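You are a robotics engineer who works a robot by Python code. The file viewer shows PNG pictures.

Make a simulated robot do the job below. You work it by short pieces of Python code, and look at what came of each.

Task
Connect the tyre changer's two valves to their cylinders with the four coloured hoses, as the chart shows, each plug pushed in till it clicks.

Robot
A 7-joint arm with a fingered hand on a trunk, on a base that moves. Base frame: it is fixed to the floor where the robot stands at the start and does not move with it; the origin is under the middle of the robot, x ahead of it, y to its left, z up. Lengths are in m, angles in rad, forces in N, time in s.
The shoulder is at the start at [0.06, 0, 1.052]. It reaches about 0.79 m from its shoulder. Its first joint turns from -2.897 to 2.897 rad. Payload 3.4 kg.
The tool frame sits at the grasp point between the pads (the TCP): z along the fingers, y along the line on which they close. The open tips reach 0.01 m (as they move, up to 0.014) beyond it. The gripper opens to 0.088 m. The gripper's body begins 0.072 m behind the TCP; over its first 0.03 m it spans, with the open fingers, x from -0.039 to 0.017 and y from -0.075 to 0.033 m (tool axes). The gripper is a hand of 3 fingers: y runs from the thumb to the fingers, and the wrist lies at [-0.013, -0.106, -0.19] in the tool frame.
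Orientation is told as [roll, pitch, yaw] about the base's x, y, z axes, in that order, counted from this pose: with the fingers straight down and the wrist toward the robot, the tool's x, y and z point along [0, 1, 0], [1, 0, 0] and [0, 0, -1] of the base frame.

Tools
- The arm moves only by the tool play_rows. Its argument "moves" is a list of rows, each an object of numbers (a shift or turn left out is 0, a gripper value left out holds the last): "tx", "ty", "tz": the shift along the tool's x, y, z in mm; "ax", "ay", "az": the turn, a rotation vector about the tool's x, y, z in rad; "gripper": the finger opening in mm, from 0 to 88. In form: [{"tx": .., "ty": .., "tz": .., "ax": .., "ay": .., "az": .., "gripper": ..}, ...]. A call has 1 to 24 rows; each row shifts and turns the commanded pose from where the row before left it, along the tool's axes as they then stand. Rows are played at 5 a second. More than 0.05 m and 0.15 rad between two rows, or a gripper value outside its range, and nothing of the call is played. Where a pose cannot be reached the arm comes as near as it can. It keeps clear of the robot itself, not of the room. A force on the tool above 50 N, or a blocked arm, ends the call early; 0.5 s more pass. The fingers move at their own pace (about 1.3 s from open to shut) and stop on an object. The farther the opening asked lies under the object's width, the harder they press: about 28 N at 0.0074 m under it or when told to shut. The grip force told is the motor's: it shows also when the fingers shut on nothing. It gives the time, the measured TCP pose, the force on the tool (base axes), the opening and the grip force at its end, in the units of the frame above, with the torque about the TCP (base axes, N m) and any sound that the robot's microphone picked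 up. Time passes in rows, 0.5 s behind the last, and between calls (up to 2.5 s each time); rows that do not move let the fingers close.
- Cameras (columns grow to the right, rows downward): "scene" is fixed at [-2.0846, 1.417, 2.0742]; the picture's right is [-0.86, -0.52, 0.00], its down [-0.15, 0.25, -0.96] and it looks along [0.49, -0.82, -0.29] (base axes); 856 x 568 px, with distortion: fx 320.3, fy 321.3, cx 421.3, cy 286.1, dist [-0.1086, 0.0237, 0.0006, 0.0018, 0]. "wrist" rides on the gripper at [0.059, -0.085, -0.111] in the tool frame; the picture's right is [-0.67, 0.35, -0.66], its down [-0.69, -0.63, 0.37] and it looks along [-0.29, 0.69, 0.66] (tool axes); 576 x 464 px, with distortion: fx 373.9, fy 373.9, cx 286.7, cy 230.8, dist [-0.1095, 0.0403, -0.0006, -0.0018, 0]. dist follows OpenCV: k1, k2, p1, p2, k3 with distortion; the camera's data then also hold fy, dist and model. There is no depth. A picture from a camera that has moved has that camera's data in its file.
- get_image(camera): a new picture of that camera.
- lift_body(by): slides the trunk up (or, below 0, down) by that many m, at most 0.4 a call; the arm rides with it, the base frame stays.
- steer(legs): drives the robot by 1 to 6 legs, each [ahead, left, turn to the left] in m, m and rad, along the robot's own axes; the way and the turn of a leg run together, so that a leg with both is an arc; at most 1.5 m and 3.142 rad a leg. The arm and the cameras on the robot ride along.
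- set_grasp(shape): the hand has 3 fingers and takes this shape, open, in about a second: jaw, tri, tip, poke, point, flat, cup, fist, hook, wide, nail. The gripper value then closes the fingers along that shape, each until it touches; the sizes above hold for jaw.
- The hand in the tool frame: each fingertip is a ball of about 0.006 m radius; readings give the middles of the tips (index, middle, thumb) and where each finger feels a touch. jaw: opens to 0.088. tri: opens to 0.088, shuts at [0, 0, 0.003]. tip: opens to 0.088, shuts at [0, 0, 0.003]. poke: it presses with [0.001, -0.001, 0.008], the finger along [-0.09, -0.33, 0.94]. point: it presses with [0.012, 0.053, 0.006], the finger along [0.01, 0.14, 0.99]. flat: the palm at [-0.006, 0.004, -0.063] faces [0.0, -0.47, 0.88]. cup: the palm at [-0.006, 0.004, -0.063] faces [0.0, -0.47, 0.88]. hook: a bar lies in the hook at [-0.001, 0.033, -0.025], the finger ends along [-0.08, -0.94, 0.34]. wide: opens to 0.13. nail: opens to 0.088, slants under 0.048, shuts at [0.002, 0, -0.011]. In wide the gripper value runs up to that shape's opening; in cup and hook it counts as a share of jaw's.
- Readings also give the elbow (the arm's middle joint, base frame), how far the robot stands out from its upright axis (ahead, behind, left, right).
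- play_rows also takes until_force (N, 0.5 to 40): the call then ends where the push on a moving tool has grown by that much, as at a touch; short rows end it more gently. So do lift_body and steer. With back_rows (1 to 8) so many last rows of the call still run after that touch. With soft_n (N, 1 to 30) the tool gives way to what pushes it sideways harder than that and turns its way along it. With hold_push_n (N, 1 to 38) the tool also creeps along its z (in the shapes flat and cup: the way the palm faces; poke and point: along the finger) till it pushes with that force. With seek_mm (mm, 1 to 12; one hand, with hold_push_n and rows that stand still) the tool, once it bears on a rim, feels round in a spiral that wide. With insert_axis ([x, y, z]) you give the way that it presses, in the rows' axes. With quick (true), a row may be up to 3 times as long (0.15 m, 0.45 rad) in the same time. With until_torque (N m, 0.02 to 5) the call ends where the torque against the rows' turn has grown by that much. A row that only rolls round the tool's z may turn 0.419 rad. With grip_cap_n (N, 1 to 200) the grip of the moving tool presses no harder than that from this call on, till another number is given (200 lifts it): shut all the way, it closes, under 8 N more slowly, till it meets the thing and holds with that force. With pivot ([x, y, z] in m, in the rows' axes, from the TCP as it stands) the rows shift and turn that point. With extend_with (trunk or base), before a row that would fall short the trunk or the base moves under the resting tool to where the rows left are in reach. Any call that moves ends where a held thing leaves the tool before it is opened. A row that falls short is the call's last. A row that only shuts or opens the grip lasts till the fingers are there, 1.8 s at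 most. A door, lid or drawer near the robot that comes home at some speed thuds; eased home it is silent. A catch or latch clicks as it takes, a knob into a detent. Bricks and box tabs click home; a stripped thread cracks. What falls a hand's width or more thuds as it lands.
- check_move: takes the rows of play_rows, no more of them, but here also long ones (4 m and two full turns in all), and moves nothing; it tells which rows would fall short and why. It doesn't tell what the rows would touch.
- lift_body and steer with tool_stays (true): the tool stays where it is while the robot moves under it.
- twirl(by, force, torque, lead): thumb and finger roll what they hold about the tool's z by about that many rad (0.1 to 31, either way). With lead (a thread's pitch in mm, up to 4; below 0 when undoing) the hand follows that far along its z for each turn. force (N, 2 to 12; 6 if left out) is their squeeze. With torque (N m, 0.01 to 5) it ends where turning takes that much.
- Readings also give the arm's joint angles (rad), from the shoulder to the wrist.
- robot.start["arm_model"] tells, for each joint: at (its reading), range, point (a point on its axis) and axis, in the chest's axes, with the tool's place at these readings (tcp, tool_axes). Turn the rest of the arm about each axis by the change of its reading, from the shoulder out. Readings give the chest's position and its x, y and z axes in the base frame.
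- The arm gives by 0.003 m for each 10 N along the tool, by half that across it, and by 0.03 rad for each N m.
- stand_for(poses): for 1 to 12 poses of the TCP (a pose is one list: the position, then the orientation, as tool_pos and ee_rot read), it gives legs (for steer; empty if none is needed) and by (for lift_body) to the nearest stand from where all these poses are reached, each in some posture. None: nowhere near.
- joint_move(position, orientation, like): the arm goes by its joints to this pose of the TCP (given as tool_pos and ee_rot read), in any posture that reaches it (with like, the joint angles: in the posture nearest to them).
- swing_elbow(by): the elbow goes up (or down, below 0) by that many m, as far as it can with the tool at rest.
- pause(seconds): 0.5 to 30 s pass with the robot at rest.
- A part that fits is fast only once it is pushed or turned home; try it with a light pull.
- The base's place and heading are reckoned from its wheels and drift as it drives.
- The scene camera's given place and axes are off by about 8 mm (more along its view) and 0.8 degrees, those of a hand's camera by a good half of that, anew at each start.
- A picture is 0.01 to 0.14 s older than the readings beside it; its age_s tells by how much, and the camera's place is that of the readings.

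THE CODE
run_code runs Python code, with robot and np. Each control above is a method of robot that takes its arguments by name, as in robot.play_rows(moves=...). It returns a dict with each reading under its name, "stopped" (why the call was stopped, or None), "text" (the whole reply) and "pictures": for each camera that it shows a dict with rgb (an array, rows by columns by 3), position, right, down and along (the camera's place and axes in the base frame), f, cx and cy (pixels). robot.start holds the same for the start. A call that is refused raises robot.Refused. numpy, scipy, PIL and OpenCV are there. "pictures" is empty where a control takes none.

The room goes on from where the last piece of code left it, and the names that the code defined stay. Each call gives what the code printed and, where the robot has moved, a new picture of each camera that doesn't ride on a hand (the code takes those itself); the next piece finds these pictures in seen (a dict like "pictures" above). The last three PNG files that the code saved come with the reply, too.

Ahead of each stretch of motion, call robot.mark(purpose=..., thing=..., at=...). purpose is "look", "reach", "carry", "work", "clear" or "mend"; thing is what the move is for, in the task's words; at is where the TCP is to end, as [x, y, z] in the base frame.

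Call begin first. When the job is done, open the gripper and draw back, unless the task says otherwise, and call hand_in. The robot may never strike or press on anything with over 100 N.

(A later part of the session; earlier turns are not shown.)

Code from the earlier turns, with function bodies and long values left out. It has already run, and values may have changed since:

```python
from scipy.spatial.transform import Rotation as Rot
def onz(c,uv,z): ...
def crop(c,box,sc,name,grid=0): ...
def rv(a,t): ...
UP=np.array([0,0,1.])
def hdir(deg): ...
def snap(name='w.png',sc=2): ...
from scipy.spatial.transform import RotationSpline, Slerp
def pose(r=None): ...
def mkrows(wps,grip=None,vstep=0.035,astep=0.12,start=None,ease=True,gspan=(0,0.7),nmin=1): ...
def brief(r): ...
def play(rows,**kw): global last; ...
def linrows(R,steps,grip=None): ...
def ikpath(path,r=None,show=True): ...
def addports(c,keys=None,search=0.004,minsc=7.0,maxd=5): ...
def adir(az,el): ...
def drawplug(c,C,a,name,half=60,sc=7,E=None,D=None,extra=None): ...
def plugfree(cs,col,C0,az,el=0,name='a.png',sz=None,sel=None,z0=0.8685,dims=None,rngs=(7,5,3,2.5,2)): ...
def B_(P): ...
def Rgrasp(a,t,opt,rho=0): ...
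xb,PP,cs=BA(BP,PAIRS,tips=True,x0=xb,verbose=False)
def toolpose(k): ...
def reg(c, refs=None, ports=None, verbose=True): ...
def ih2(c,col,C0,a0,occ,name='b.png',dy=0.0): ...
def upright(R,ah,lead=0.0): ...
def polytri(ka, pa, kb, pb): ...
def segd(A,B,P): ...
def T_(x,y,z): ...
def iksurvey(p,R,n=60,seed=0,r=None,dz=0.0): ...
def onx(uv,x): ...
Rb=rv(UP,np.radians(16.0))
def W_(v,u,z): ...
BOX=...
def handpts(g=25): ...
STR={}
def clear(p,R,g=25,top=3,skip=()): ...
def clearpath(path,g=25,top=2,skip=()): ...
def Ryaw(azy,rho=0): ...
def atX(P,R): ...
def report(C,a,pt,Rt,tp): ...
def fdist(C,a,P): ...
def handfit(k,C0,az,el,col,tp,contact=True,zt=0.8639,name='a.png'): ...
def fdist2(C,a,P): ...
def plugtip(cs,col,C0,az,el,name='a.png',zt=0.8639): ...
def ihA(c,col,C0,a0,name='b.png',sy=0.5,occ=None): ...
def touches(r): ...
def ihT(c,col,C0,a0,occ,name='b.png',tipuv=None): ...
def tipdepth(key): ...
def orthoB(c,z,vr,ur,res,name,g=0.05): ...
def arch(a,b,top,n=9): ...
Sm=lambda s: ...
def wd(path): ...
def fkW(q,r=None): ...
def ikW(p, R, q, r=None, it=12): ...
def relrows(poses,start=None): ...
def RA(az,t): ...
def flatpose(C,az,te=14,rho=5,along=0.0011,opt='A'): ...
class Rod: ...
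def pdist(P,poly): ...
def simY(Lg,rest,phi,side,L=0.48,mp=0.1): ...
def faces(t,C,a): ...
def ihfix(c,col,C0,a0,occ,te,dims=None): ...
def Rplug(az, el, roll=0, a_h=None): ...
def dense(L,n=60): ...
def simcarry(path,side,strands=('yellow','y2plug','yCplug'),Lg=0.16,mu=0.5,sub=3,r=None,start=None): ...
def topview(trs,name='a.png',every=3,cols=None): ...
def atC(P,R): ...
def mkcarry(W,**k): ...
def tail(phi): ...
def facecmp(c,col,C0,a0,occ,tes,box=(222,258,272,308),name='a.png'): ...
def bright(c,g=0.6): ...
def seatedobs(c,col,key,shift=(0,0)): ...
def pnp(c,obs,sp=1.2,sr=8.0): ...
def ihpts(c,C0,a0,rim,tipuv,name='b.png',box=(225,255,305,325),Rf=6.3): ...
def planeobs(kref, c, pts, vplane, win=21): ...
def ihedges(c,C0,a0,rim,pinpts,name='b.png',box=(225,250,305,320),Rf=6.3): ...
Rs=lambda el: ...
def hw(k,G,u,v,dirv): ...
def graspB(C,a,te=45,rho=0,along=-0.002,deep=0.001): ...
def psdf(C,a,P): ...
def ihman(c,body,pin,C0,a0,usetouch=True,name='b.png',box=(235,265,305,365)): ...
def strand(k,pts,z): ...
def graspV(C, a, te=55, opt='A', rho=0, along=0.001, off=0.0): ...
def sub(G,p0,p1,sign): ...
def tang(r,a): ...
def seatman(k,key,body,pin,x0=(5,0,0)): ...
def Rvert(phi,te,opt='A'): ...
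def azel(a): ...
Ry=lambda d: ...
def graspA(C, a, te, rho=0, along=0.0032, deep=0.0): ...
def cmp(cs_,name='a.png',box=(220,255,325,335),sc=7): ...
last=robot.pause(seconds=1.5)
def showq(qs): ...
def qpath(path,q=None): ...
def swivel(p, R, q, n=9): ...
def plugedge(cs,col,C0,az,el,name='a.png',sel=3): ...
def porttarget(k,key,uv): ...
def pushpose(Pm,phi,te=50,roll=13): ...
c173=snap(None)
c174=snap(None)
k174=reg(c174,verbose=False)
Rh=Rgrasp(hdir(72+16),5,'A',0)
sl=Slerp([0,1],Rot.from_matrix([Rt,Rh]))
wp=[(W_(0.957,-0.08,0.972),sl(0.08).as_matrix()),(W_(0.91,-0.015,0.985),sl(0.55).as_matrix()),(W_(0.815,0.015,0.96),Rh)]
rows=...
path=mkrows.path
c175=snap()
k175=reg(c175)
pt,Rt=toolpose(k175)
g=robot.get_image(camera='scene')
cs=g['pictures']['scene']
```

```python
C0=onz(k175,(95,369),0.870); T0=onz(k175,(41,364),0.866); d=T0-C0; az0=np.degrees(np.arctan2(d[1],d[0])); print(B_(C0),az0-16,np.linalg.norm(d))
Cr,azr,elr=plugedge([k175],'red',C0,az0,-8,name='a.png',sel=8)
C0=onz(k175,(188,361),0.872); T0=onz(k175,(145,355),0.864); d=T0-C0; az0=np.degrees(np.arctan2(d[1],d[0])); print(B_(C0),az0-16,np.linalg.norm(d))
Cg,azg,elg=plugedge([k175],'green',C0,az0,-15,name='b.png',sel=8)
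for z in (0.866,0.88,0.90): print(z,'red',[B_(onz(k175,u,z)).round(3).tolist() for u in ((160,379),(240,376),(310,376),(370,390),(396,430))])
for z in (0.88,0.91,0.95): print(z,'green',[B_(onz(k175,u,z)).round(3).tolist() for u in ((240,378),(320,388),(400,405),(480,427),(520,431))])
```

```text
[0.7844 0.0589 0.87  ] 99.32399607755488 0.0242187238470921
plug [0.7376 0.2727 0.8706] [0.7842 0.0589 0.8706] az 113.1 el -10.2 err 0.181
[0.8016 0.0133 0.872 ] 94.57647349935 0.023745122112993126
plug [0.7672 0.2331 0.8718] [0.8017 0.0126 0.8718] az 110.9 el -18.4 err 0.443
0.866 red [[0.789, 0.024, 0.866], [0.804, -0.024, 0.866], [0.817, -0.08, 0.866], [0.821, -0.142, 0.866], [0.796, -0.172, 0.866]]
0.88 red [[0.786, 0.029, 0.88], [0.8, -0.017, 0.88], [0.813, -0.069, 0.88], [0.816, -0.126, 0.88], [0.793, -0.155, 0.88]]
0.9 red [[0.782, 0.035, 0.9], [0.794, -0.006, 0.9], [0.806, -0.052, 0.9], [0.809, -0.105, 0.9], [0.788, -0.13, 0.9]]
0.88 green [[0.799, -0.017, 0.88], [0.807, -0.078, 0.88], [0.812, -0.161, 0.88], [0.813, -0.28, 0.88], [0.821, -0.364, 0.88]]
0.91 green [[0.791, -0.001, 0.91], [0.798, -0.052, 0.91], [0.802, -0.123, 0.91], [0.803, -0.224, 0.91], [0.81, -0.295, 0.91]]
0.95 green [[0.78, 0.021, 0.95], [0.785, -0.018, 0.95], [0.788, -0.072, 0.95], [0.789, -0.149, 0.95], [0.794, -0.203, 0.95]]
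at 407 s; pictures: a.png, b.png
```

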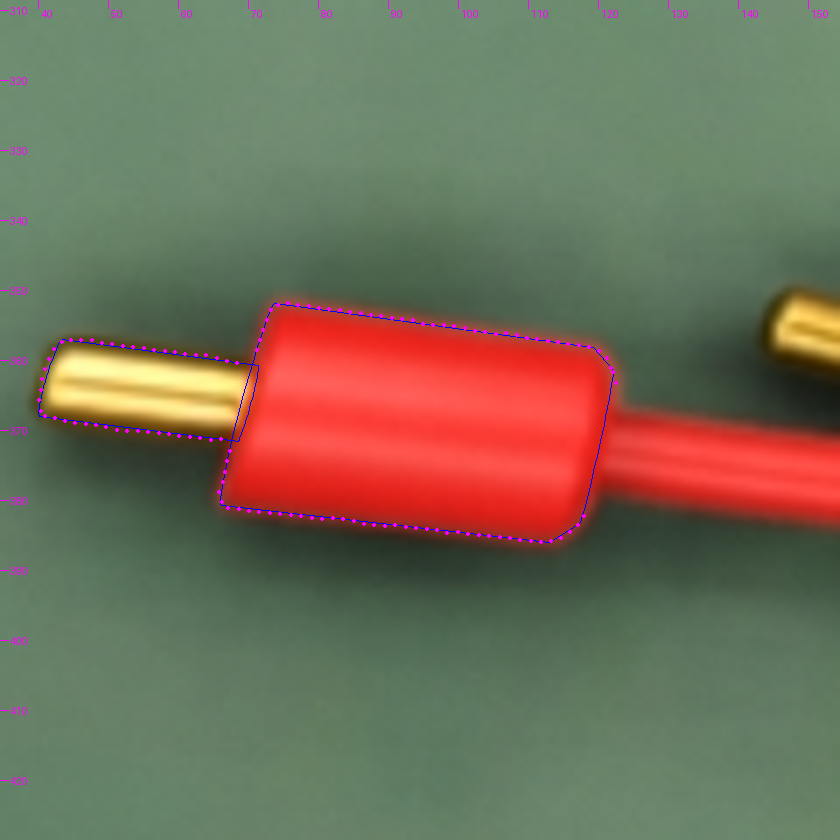

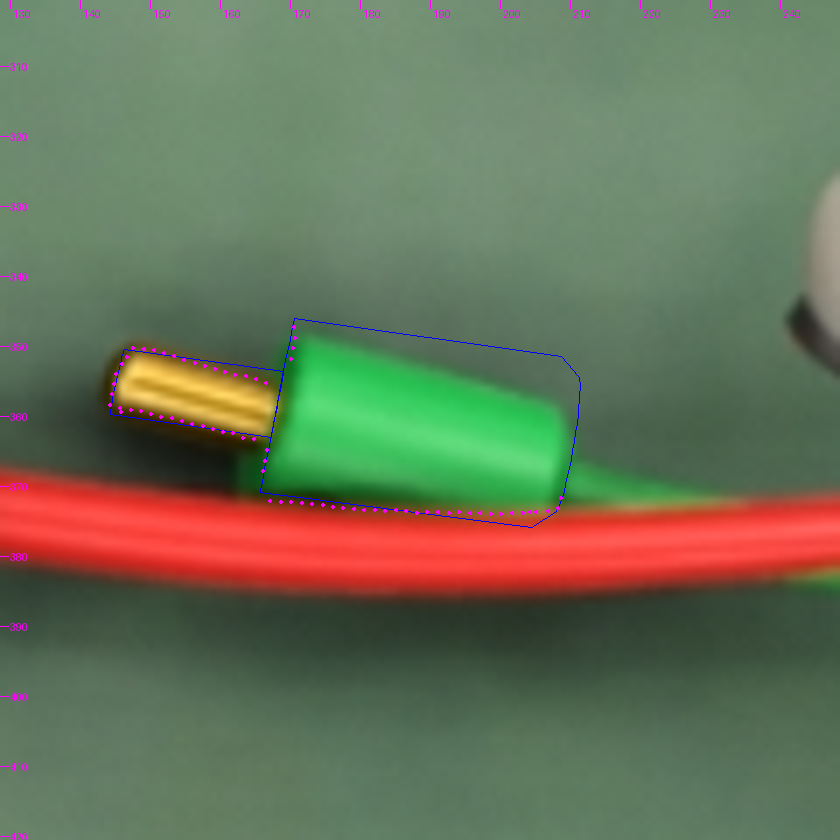

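```python
import inspect
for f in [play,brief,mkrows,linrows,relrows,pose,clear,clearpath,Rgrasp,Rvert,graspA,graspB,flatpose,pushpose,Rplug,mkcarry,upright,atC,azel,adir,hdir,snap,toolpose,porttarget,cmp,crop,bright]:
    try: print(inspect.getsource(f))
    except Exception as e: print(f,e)
```

```text
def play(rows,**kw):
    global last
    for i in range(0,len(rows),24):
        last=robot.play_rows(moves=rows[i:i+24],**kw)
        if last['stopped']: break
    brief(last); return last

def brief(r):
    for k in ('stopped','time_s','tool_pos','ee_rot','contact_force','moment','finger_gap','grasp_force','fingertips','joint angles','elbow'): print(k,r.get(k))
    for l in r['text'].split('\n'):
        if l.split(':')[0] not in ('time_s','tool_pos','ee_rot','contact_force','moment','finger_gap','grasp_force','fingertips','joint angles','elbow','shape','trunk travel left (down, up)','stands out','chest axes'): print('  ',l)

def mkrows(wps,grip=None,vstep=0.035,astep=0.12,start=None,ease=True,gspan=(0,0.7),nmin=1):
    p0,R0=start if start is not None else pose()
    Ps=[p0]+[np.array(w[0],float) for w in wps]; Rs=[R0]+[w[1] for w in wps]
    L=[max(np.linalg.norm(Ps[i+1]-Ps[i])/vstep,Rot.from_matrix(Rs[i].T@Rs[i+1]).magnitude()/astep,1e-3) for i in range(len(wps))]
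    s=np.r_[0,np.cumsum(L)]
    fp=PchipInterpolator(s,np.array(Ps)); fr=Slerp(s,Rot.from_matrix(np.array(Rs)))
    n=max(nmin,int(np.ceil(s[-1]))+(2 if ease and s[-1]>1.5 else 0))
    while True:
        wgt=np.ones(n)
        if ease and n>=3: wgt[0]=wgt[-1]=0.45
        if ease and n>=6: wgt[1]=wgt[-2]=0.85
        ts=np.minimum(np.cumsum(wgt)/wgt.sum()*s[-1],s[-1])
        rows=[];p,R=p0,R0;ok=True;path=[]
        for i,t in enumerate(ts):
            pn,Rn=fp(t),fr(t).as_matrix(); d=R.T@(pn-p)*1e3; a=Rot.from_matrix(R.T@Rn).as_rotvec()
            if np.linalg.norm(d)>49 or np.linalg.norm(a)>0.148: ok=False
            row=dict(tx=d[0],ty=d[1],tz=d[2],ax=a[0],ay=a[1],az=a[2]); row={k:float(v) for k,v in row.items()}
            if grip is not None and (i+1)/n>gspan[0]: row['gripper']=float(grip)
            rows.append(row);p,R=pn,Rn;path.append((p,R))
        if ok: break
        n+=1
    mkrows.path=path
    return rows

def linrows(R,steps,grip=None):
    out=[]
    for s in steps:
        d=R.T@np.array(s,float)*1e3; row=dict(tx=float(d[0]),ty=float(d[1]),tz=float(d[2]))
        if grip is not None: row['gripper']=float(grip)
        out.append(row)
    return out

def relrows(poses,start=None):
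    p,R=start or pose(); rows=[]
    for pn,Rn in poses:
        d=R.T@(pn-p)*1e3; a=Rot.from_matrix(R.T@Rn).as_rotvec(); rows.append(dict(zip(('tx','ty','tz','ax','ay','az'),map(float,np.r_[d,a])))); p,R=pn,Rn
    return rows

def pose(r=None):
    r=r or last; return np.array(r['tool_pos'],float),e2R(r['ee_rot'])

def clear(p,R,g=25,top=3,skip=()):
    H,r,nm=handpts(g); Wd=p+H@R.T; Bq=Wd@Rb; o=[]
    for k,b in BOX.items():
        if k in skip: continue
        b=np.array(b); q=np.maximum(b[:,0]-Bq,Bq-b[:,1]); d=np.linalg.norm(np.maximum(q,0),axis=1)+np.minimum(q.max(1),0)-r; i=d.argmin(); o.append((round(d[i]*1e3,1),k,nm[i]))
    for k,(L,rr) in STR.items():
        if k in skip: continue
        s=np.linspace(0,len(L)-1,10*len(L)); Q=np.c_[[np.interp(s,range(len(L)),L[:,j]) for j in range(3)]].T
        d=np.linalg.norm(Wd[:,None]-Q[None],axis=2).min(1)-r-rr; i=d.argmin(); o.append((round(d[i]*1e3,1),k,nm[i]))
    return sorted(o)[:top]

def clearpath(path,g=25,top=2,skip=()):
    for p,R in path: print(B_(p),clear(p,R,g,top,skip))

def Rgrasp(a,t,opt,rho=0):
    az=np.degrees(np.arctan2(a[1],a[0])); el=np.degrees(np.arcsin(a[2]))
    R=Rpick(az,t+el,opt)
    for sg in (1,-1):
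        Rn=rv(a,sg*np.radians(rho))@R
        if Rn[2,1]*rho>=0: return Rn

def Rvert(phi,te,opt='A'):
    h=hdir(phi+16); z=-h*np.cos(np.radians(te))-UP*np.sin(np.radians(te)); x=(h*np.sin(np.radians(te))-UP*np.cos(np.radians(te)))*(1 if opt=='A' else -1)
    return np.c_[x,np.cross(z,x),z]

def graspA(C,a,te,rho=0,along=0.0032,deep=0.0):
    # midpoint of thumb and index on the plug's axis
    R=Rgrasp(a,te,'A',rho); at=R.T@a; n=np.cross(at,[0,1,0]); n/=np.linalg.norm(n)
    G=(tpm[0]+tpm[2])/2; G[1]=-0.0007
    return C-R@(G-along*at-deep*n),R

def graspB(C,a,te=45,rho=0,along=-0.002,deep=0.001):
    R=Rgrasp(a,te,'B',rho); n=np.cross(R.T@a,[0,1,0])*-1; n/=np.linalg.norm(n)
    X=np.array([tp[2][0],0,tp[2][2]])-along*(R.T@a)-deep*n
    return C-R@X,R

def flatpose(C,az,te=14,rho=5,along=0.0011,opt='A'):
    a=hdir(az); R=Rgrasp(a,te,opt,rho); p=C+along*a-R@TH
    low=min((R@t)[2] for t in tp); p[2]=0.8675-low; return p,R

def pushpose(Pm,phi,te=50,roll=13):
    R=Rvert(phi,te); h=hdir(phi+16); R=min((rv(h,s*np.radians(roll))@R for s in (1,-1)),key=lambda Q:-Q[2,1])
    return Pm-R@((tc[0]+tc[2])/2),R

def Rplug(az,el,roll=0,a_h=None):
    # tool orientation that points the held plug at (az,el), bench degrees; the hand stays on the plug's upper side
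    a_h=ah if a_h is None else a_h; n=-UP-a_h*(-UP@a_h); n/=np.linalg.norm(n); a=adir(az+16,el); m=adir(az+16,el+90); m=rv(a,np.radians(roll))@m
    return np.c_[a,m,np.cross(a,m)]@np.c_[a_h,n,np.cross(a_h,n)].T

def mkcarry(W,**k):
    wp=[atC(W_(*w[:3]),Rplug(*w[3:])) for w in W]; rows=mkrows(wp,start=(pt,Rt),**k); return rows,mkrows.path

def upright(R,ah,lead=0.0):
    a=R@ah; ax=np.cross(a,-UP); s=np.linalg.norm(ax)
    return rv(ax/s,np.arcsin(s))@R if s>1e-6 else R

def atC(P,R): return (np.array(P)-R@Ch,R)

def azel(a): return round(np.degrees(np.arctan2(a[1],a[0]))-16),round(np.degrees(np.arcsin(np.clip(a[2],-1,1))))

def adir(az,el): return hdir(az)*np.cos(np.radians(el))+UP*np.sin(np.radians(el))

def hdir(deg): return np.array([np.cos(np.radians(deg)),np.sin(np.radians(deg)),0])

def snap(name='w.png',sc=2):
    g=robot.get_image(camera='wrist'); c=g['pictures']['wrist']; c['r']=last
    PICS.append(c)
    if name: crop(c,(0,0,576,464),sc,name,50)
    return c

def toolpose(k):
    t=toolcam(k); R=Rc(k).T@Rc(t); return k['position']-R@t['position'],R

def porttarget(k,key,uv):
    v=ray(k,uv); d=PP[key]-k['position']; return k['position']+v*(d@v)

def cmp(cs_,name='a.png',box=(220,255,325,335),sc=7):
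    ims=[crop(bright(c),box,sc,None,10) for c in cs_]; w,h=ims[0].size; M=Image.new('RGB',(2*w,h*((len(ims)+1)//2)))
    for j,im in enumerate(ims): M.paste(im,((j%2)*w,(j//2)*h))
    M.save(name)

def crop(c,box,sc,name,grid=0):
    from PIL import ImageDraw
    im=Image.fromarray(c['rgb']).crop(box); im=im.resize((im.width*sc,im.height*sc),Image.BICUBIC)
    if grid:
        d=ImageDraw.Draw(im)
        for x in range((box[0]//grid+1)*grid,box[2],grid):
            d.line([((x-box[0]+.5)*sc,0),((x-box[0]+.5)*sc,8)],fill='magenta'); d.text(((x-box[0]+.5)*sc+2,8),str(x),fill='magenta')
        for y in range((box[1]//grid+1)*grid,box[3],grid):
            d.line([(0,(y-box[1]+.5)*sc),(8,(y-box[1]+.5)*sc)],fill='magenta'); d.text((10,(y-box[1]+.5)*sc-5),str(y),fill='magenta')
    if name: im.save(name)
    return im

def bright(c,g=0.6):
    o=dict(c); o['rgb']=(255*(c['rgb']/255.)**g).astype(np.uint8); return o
at 407 s; pictures: none, as the robot has not moved
```

```python
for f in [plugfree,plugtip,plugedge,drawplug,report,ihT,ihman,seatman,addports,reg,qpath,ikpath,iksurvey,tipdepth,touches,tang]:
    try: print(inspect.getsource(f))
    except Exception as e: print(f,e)
print(BOX); print({k:np.round(v,3).tolist() for k,v in STR.items()}); print({k:np.round(B_(v),4) for k,v in PP.items()})
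```

```text
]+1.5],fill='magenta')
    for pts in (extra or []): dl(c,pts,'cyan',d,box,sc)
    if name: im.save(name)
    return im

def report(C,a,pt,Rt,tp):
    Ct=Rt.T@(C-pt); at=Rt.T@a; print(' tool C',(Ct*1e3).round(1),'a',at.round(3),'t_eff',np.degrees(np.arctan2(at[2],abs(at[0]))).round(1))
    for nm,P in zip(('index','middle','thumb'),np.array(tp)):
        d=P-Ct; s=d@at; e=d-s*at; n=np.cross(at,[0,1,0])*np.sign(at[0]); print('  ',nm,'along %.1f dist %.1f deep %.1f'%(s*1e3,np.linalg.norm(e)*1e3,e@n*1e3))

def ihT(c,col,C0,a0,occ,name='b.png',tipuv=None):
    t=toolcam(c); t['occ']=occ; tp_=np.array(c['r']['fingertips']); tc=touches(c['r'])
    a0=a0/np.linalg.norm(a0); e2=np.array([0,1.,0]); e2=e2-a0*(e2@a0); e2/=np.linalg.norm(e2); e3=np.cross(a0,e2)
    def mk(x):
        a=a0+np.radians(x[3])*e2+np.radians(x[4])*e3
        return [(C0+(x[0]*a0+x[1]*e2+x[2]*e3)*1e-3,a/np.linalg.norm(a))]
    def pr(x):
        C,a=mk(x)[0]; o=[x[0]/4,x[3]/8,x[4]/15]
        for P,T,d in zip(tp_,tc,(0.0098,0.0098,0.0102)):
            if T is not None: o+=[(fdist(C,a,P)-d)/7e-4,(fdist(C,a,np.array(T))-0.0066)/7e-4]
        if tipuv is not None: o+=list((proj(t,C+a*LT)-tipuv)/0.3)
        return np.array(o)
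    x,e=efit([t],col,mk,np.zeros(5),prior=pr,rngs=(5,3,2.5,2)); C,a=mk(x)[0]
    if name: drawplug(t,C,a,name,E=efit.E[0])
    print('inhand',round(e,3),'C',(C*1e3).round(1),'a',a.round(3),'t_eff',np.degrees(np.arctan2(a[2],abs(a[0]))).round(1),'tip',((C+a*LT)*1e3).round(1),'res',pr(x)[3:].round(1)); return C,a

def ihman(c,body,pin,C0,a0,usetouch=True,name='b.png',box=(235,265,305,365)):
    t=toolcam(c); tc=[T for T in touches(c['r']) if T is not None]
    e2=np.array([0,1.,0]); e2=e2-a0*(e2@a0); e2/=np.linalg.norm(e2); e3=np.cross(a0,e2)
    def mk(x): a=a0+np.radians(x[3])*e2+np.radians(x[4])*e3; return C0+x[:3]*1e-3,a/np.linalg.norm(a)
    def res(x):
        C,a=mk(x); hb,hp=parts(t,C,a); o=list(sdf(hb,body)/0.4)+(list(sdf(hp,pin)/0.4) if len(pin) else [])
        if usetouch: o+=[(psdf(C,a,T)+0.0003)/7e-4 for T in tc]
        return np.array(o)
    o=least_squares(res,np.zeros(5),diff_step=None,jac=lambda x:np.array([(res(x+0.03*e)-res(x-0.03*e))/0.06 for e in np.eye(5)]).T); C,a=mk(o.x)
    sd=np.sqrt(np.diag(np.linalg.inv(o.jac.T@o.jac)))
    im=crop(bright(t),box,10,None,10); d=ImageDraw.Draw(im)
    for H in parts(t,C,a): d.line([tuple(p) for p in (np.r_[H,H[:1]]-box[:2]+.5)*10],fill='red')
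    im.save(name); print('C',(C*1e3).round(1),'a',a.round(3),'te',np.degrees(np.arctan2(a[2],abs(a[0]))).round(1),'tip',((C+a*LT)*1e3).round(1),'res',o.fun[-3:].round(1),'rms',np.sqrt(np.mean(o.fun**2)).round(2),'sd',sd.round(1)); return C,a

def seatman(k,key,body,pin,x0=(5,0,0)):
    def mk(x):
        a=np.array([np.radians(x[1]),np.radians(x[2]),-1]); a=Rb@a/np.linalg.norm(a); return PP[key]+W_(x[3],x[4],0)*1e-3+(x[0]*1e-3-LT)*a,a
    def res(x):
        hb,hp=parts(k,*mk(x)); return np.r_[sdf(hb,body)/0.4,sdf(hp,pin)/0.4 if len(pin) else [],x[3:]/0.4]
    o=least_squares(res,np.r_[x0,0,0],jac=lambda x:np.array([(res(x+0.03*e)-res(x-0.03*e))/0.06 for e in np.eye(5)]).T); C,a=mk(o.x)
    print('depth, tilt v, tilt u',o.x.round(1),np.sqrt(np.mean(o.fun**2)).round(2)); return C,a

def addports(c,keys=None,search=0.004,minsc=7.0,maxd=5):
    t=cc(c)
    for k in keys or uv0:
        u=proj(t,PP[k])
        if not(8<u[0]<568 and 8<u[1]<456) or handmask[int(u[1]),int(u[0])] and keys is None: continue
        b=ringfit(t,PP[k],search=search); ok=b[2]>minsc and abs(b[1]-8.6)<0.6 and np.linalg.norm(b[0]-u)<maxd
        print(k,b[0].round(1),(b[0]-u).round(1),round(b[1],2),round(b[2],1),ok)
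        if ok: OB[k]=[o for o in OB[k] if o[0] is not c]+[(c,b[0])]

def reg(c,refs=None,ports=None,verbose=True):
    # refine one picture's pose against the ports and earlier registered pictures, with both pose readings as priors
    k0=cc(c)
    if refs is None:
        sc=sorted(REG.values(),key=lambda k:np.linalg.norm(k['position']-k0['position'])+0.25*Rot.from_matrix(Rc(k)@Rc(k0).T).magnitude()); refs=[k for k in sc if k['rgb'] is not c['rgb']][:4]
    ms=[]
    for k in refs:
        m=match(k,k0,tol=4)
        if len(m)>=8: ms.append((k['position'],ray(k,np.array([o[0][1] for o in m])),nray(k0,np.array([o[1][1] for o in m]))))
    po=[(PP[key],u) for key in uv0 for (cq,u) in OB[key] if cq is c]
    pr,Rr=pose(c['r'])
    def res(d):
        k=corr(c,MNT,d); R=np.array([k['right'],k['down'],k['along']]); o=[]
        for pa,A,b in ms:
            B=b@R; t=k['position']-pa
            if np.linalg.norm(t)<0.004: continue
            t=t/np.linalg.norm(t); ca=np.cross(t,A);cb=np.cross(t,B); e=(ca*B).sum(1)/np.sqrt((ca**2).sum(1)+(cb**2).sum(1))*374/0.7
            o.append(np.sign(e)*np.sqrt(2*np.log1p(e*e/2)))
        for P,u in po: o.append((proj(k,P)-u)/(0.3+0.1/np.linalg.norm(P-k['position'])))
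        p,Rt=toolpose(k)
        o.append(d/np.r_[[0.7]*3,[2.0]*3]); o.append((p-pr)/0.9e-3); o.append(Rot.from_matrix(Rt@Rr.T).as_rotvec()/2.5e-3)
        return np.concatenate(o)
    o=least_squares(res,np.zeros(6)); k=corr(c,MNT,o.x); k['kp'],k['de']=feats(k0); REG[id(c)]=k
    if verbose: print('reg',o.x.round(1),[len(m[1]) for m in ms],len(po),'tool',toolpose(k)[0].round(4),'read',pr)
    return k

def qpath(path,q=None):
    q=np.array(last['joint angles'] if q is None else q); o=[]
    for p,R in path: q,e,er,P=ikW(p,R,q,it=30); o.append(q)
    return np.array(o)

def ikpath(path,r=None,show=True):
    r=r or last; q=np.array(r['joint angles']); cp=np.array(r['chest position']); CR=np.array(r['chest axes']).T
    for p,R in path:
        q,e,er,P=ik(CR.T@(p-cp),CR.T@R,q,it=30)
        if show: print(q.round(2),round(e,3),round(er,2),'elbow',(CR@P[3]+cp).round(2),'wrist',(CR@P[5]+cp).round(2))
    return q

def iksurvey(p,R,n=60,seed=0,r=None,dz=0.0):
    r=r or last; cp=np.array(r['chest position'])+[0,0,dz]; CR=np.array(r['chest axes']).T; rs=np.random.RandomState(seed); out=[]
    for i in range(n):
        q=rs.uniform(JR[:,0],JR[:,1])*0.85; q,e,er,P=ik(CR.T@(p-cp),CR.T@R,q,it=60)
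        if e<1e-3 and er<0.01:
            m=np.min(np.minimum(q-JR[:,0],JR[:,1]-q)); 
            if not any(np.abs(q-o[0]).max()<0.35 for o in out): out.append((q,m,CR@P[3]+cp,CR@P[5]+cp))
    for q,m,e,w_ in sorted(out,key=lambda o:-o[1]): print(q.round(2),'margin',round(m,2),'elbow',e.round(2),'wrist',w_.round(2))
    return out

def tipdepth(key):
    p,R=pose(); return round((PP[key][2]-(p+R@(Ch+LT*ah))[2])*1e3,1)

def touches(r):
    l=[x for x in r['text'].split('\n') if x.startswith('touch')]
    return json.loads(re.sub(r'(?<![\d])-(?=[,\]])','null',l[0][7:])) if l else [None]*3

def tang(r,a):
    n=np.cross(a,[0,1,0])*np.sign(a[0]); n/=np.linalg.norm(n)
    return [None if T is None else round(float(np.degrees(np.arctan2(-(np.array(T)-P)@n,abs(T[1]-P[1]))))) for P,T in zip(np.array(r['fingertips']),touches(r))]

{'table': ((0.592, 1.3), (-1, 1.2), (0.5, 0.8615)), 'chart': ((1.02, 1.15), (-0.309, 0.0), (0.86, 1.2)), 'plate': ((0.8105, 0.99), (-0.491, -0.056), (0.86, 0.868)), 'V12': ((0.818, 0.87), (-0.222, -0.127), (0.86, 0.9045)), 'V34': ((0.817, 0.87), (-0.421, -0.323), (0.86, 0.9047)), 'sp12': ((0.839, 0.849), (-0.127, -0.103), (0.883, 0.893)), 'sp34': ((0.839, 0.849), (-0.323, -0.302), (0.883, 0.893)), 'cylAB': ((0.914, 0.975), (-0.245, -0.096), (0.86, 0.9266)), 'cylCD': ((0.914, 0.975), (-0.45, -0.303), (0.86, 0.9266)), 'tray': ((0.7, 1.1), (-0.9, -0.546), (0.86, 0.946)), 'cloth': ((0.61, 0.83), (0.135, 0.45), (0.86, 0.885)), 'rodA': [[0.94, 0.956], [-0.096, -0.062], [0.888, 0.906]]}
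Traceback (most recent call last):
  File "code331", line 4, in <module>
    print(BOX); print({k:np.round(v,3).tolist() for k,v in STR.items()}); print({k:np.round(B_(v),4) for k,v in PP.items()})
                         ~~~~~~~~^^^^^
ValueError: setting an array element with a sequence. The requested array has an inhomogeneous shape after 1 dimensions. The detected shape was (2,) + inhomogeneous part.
at 407 s; pictures: none, as the robot has not moved
```

```python
for k,(L,rr) in STR.items(): print(k,rr,np.round(np.array(L)@Rb,3).tolist())
crop(bright(c175),(0,0,576,464),2,'w.png',50)
s=robot.get_image(camera='scene')['pictures']['scene']
crop(bright(s,0.8),(185,280,275,360),11,'s.png',10)
print(B_(Cr),azr,elr,Cg)
```

```text
y2plug 0.007 [[0.856, -0.2, 0.905], [0.856, -0.2, 0.927]]
yCplug 0.007 [[0.959, -0.319, 0.927], [0.959, -0.319, 0.949]]
w4plug 0.007 [[0.855, -0.4, 0.905], [0.855, -0.4, 0.93]]
yellow 0.003 [[0.856, -0.2, 0.93], [0.848, -0.211, 1.019], [0.843, -0.233, 1.075], [0.848, -0.259, 1.11], [0.862, -0.284, 1.125], [0.885, -0.306, 1.118], [0.912, -0.319, 1.089], [0.939, -0.324, 1.038], [0.959, -0.319, 0.952]]
wBplug 0.007 [[0.96, -0.229, 0.927], [0.96, -0.229, 0.952]]
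white 0.003 [[0.856, -0.4, 0.93], [0.856, -0.4, 0.99], [0.865, -0.38, 1.06], [0.88, -0.33, 1.11], [0.91, -0.28, 1.11], [0.945, -0.245, 1.05], [0.958, -0.231, 0.98], [0.959, -0.23, 0.95]]
gAplug 0.007 [[0.959, -0.11, 0.927], [0.959, -0.11, 0.952]]
green 0.003 [[0.96, -0.11, 0.95], [0.95, -0.12, 0.99], [0.915, -0.15, 1.025], [0.865, -0.185, 1.02], [0.815, -0.19, 0.985], [0.795, -0.14, 0.935], [0.79, -0.08, 0.9], [0.79, -0.03, 0.875]]
[0.7842 0.0589 0.8706] 113.13308025166914 -10.196561262911903 [0.76716058 0.23312546 0.87181111]
at 407 s; pictures: w.png, s.png
```

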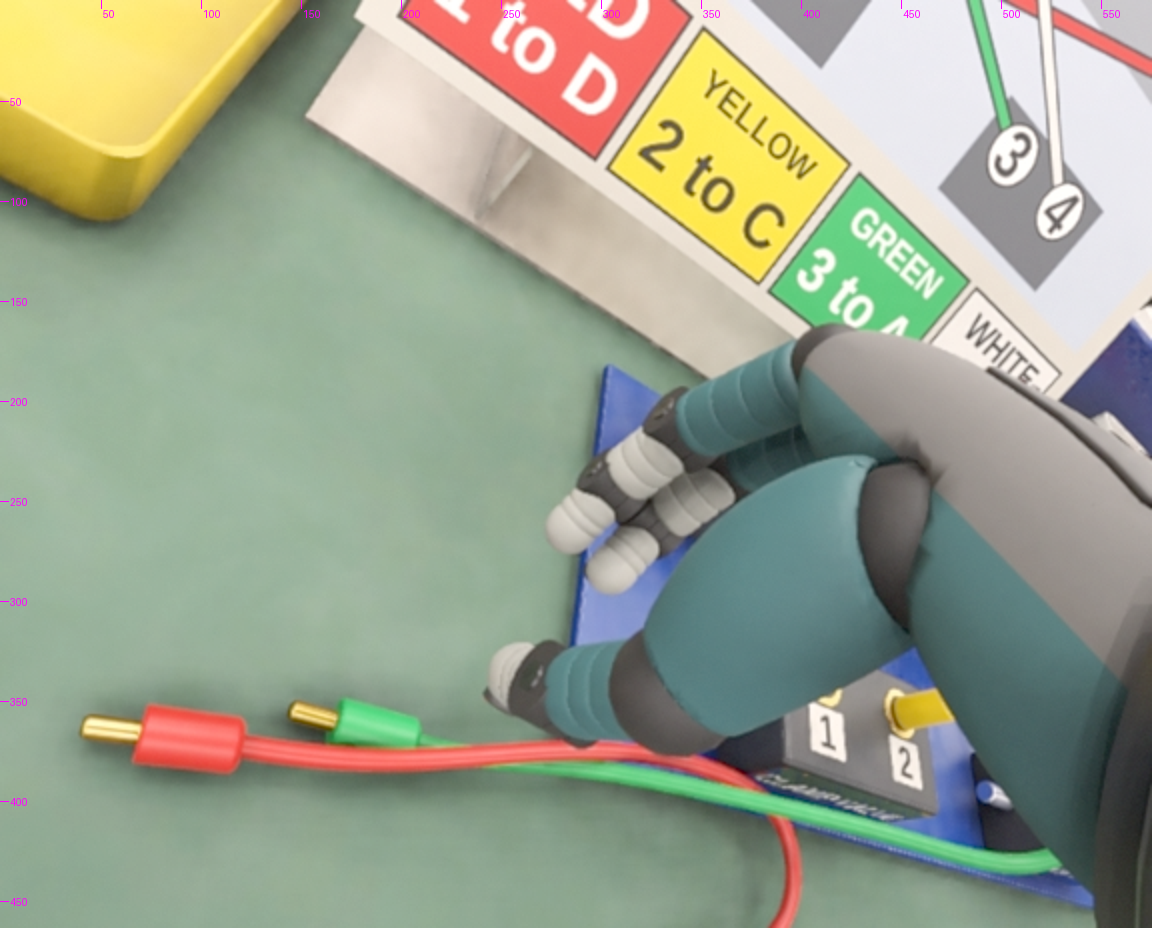

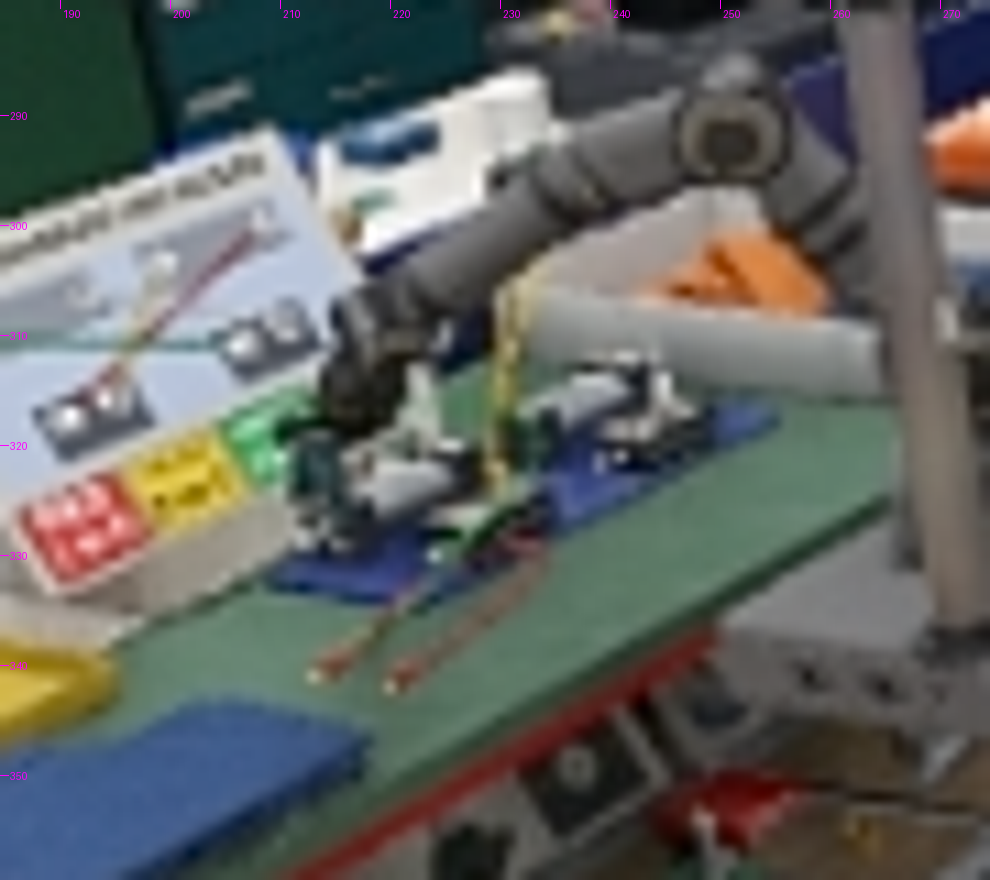

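```python
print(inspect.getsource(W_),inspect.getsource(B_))
Crw=Cr if Cr[1]>0.15 else W_(*Cr)
print(Cr,Crw)
pg,Rg=flatpose(Crw,azr,te=7,rho=2,along=0.001)
print(B_(pg),clear(pg,Rg,28,4))
rows=mkrows([(pg+UP*0.03,Rg)],grip=30,vstep=0.03); print(len(rows)); print(qpath(mkrows.path).round(2))
pe,Re=flatpose(W_(0.83,0.05,0.87),72+16,te=7,rho=2,along=0.001); print(clear(pe,Re,30,4))
```

```text
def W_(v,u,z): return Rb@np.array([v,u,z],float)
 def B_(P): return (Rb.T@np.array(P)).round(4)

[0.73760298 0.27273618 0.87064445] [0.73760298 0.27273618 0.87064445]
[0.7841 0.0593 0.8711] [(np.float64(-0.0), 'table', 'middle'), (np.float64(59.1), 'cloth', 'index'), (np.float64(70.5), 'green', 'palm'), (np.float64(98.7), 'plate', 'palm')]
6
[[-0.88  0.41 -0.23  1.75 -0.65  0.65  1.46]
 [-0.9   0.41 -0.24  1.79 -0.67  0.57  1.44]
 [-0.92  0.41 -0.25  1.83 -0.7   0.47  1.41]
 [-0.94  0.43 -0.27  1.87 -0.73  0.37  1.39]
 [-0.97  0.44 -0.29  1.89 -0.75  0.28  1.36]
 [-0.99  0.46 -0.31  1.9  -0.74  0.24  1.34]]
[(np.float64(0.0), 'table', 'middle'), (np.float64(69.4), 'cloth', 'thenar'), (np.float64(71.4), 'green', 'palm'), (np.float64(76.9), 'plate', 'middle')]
at 407 s; pictures: none, as the robot has not moved
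```

```python
robot.mark(purpose='reach',thing='red hose plug',at=list(map(float,pg)))
play(rows)
c176=snap('w.png'); addports(c176); k176=reg(c176); pt,Rt=toolpose(k176)
k176['occ']=None
Cr2,azr2,elr2=plugedge([k175,k176],'red',Crw,azr,elr,'a.png',sel=5)
```

```text
stopped None
time_s 408.6
tool_pos [0.7373, 0.2728, 0.901]
ee_rot [0.124, -0.038, 0.406]
contact_force [0.4, 0.1, 0.7]
moment [0.03, 0.0, 0.01]
finger_gap 0.0291
grasp_force 0.0
fingertips [[0.005, 0.0205, 0.0031], [-0.0091, 0.0206, 0.003], [-0.0004, -0.0223, 0.0028]]
joint angles [-0.906, 0.442, -0.222, 1.906, -0.853, 0.253, 1.426]
elbow [0.4981, -0.0022, 1.2752]
   joints allow a turn about the tool's z of: [2.094, -2.793]
   robot x, y, heading: [0.3829, -0.1507, 0.276]
   chest position: [0.3785, -0.1461, 1.0542]
reg [-0.8 -1.  -1.2 -1.2  2.7 -1.5] [107, 117, 155, 129] 0 tool [0.7378 0.2717 0.9019] read [0.7373 0.2728 0.901 ]
Traceback (most recent call last):
  File "code334", line 5, in <module>
    Cr2,azr2,elr2=plugedge([k175,k176],'red',Crw,azr,elr,'a.png',sel=5)
                  ~~~~~~~~^^^^^^^^^^^^^^^^^^^^^^^^^^^^^^^^^^^^^^^^^^^^^
  File "code313", line 4, in plugedge
    x,e=efit(cs,col,mk,[0,0,0,az,el],prior=pr,rngs=(5,4,3,2.5,2)); C,a=mk(x)[0]
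        ~~~~^^^^^^^^^^^^^^^^^^^^^^^^^^^^^^^^^^^^^^^^^^^^^^^^^^^^^
  File "code48", line 38, in efit
    E=[edges(c,col,C,a,rng,DD(x)) for c,(C,a) in zip(cs,mk(x[:n]))]
       ~~~~~^^^^^^^^^^^^^^^^^^^^^
  File "code48", line 31, in edges
    if 'occ' in c: ok&=~c['occ'][np.clip(E[:,1].round().astype(int),0,463),np.clip(E[:,0].round().astype(int),0,575)]
                        ~~~~~~~~^^^^^^^^^^^^^^^^^^^^^^^^^^^^^^^^^^^^^^^^^^^^^^^^^^^^^^^^^^^^^^^^^^^^^^^^^^^^^^^^^^^^^
TypeError: 'NoneType' object is not subscriptable
at 409 s; pictures: scene, w.png
```

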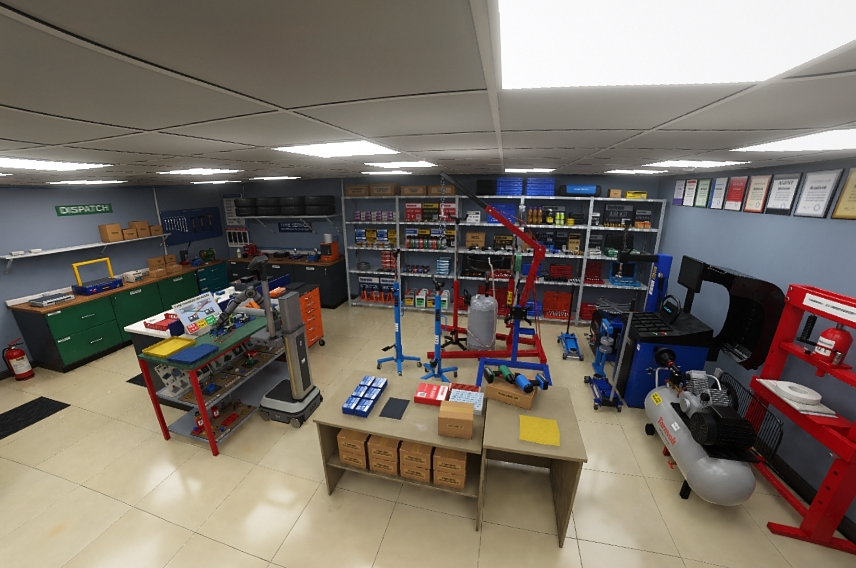

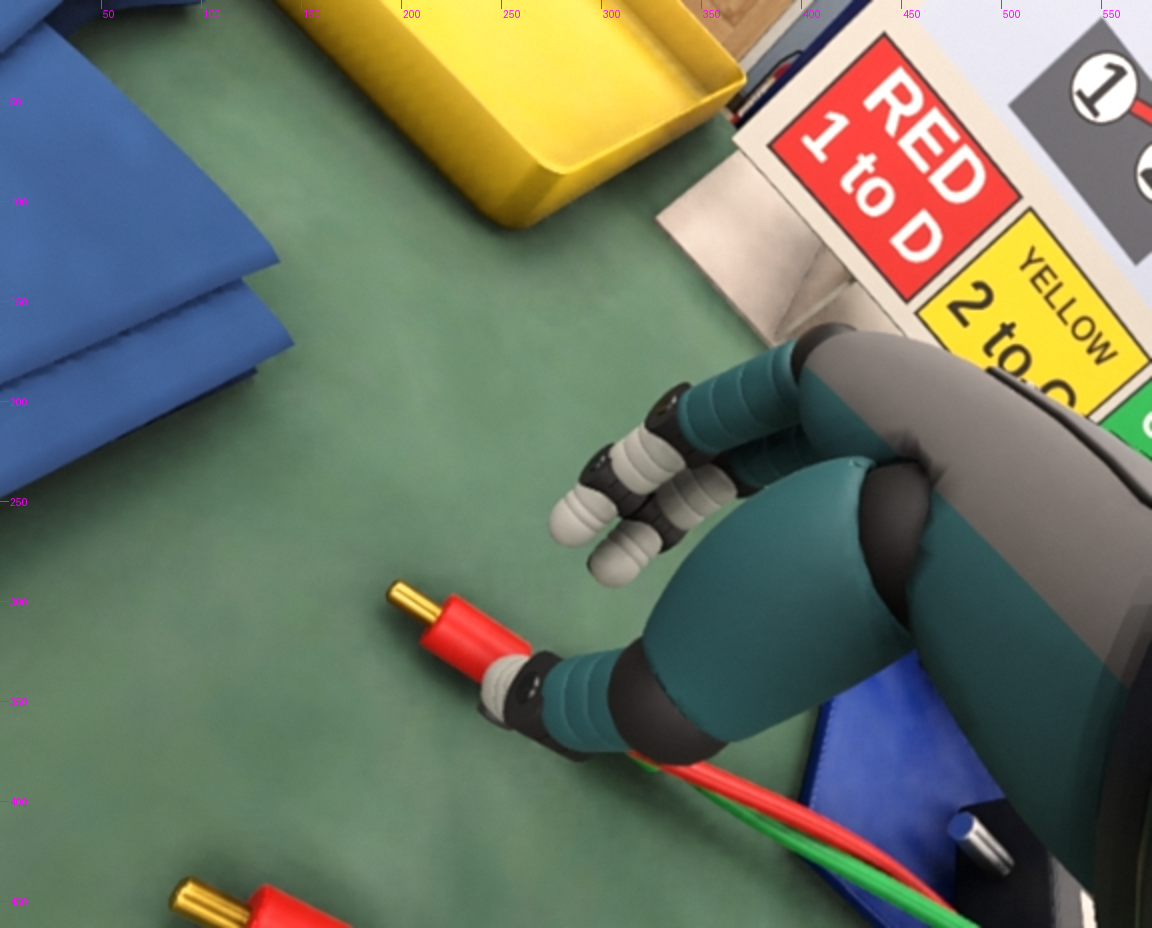

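```python
from PIL import Image, ImageDraw
def polymask(pts):
    im=Image.new('L',(576,464),0); ImageDraw.Draw(im).polygon([tuple(p) for p in pts],fill=1); return np.array(im)>0
k176['occ']=polymask([(236,345),(243,326),(256,323),(300,320),(330,380),(280,385)])
Cr2,azr2,elr2=plugedge([k175,k176],'red',Crw,azr,elr,'a.png',sel=5)
pg,Rg=flatpose(Cr2,azr2,te=7,rho=2,along=0.001); print(B_(pg),B_(pt),pose()[0]-pt)
```

```text
plug [0.7379 0.2728 0.8682] [0.7845 0.0588 0.8682] az 113.9 el -5.1 err 0.362
[0.7844 0.0593 0.8711] [0.7841 0.0578 0.9019] [-0.00050191  0.00108005 -0.00092405]
at 409 s; pictures: a.png
```

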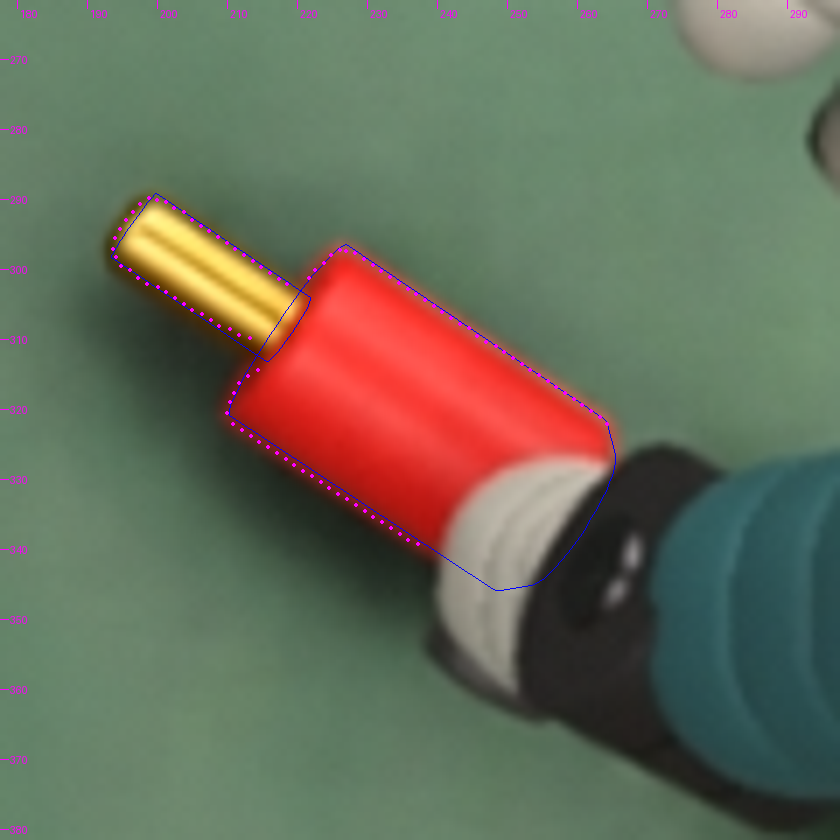

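```python
rows=mkrows([(pg+UP*0.004,Rg)],start=(pt,Rt),vstep=0.012,grip=26)
play(rows)
play(linrows(Rg,[-UP*0.002]*2),until_force=2)
play([dict(gripper=0),{},{}],grip_cap_n=4)
print(touches(last))
c177=snap(None); cmp([c177],box=(215,255,325,345))
```

```text
stopped None
time_s 410.2
tool_pos [0.7387, 0.2747, 0.8748]
ee_rot [0.122, -0.039, 0.424]
contact_force [0.7, -0.2, -0.9]
moment [0.02, 0.0, 0.0]
finger_gap 0.0262
grasp_force 0.0
fingertips [[0.0052, 0.0187, 0.003], [-0.0083, 0.0186, 0.0028], [-0.0003, -0.0195, 0.0033]]
joint angles [-0.986, 0.527, -0.318, 1.904, -0.915, 0.166, 1.522]
elbow [0.4976, 0.0171, 1.2624]
   joints allow a turn about the tool's z of: [2.094, -2.793]
   robot x, y, heading: [0.3829, -0.1507, 0.276]
   chest position: [0.3785, -0.1461, 1.0542]
stopped stopped in row 2: the force on the tool changed by as much as was asked; the commanded pose now lies on the row's line, as far along as the tool got
time_s 411.4
tool_pos [0.7387, 0.2738, 0.8721]
ee_rot [0.123, -0.037, 0.423]
contact_force [-0.1, -0.4, 1.9]
moment [-0.01, 0.01, 0.0]
finger_gap 0.0265
grasp_force 0.1
fingertips [[0.0052, 0.0187, 0.003], [-0.0083, 0.0186, 0.0028], [-0.0002, -0.019, 0.0026]]
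joint angles [-0.998, 0.536, -0.335, 1.906, -0.92, 0.155, 1.536]
elbow [0.4911, 0.0218, 1.2611]
   touch: [-, -, [-0.0048, -0.0212, 0.0099]]
   joints allow a turn about the tool's z of: [2.094, -2.793]
   robot x, y, heading: [0.3829, -0.1507, 0.276]
   chest position: [0.3784, -0.1462, 1.0542]
   stopped in row 2: the force on the tool changed by as much as was asked; the commanded pose now lies on the row's line, as far along as the tool got
stopped None
time_s 412.8
tool_pos [0.7388, 0.274, 0.8722]
ee_rot [0.123, -0.038, 0.423]
contact_force [0.2, 0.8, 1.6]
moment [0.02, -0.07, -0.01]
finger_gap 0.0098
grasp_force 4.2
fingertips [[0.0044, 0.0117, 0.003], [-0.0103, 0.0105, 0.0034], [0.0007, -0.0109, 0.0033]]
joint angles [-1.004, 0.538, -0.339, 1.906, -0.923, 0.154, 1.539]
elbow [0.4911, 0.0218, 1.2611]
   mean force: [0.04, 0.14, 2.0]
   touch: [[0.0046, 0.0081, 0.0042], [-0.0104, 0.0084, 0.006], [-0.0003, -0.0067, 0.0029]]
   joints allow a turn about the tool's z of: [2.094, -2.793]
   robot x, y, heading: [0.3829, -0.1507, 0.276]
   chest position: [0.3784, -0.1462, 1.0542]
[[0.0046, 0.0081, 0.0042], [-0.0104, 0.0084, 0.006], [-0.0003, -0.0067, 0.0029]]
at 413 s; pictures: scene, a.png
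```

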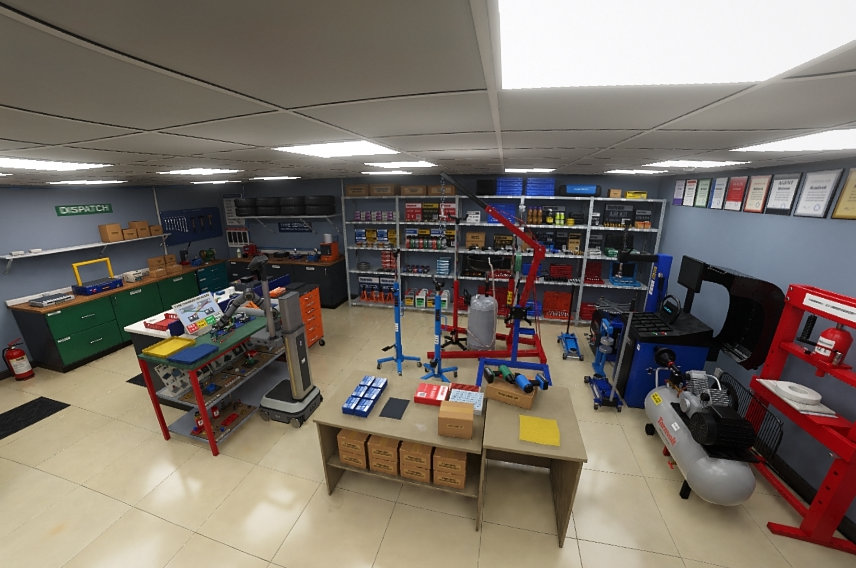

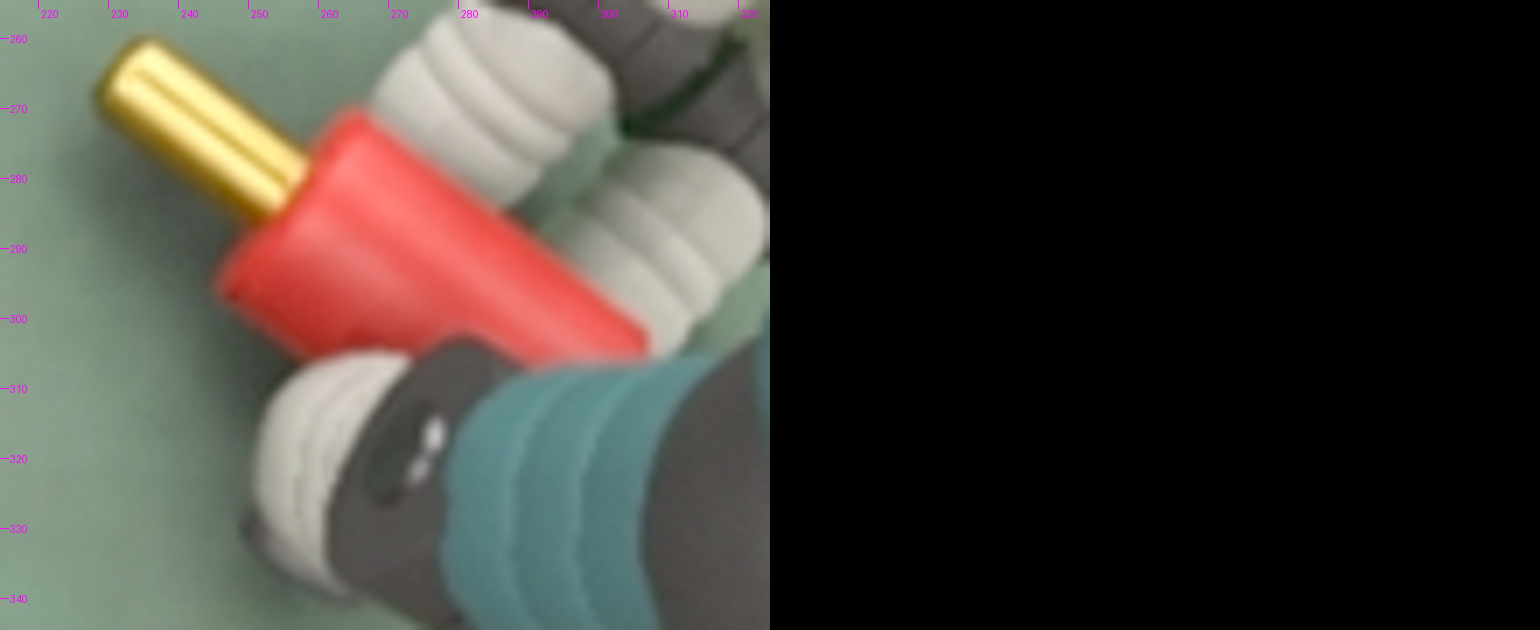

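```python
p0,R0=pose()
Rd=rv(UP,np.radians(-18))@R0
pd=W_(0.842,0.052,p0[2]+0.008)
robot.mark(purpose='carry',thing='red hose plug',at=list(map(float,pd-UP*0.008)))
play([dict(gripper=0),{}],grip_cap_n=10)
b0=B_(p0)
rows=mkrows([(W_(b0[0]+0.004,b0[1],p0[2]+0.03),rv(UP,np.radians(-2))@R0),(W_(0.825,0.055,p0[2]+0.04),rv(UP,np.radians(-12))@R0),(pd,Rd)],vstep=0.018)
play(rows)
c178=snap('w.png')
crop(bright(seen['scene'],0.8),(185,280,275,360),11,None,10)
s=robot.get_image(camera='scene')['pictures']['scene']
crop(bright(s,0.8),(195,305,255,355),14,'s.png',10)
```

```text
stopped None
time_s 413.5
tool_pos [0.7389, 0.2737, 0.8719]
ee_rot [0.123, -0.038, 0.423]
contact_force [0.0, -0.1, 1.4]
moment [0.02, 0.0, 0.02]
finger_gap 0.0112
grasp_force 10.3
fingertips [[0.0052, 0.0113, 0.0027], [-0.0088, 0.009, 0.003], [0.0012, -0.0103, 0.0019]]
joint angles [-1.004, 0.538, -0.34, 1.906, -0.923, 0.154, 1.539]
elbow [0.4949, 0.02, 1.2592]
   mean force: [-0.24, 0.28, 1.12]
   touch: [[0.0048, 0.0082, 0.0034], [-0.0095, 0.0071, 0.0042], [-0.0002, -0.006, 0.0012]]
   joints allow a turn about the tool's z of: [2.094, -2.793]
   robot x, y, heading: [0.3829, -0.1507, 0.276]
   chest position: [0.3784, -0.1462, 1.0541]
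stopped None
time_s 415.7
tool_pos [0.7955, 0.2826, 0.88]
ee_rot [0.12, -0.042, 0.11]
contact_force [-0.8, 1.1, 0.4]
moment [-0.02, 0.02, 0.03]
finger_gap 0.0115
grasp_force 9.8
fingertips [[0.0035, 0.0111, 0.0026], [-0.0088, 0.009, 0.003], [-0.0001, -0.0104, 0.002]]
joint angles [-0.902, 0.67, -0.271, 1.632, -0.747, 0.429, 1.56]
elbow [0.5173, 0.0401, 1.2377]
   touch: [[0.0046, 0.0079, 0.0023], [-0.0084, 0.0075, 0.002], [0.0005, -0.0053, 0.0008]]
   joints allow a turn about the tool's z of: [1.222, -2.443]
   robot x, y, heading: [0.3829, -0.1507, 0.276]
   chest position: [0.3786, -0.146, 1.0542]
at 416 s; pictures: scene, w.png, s.png
```

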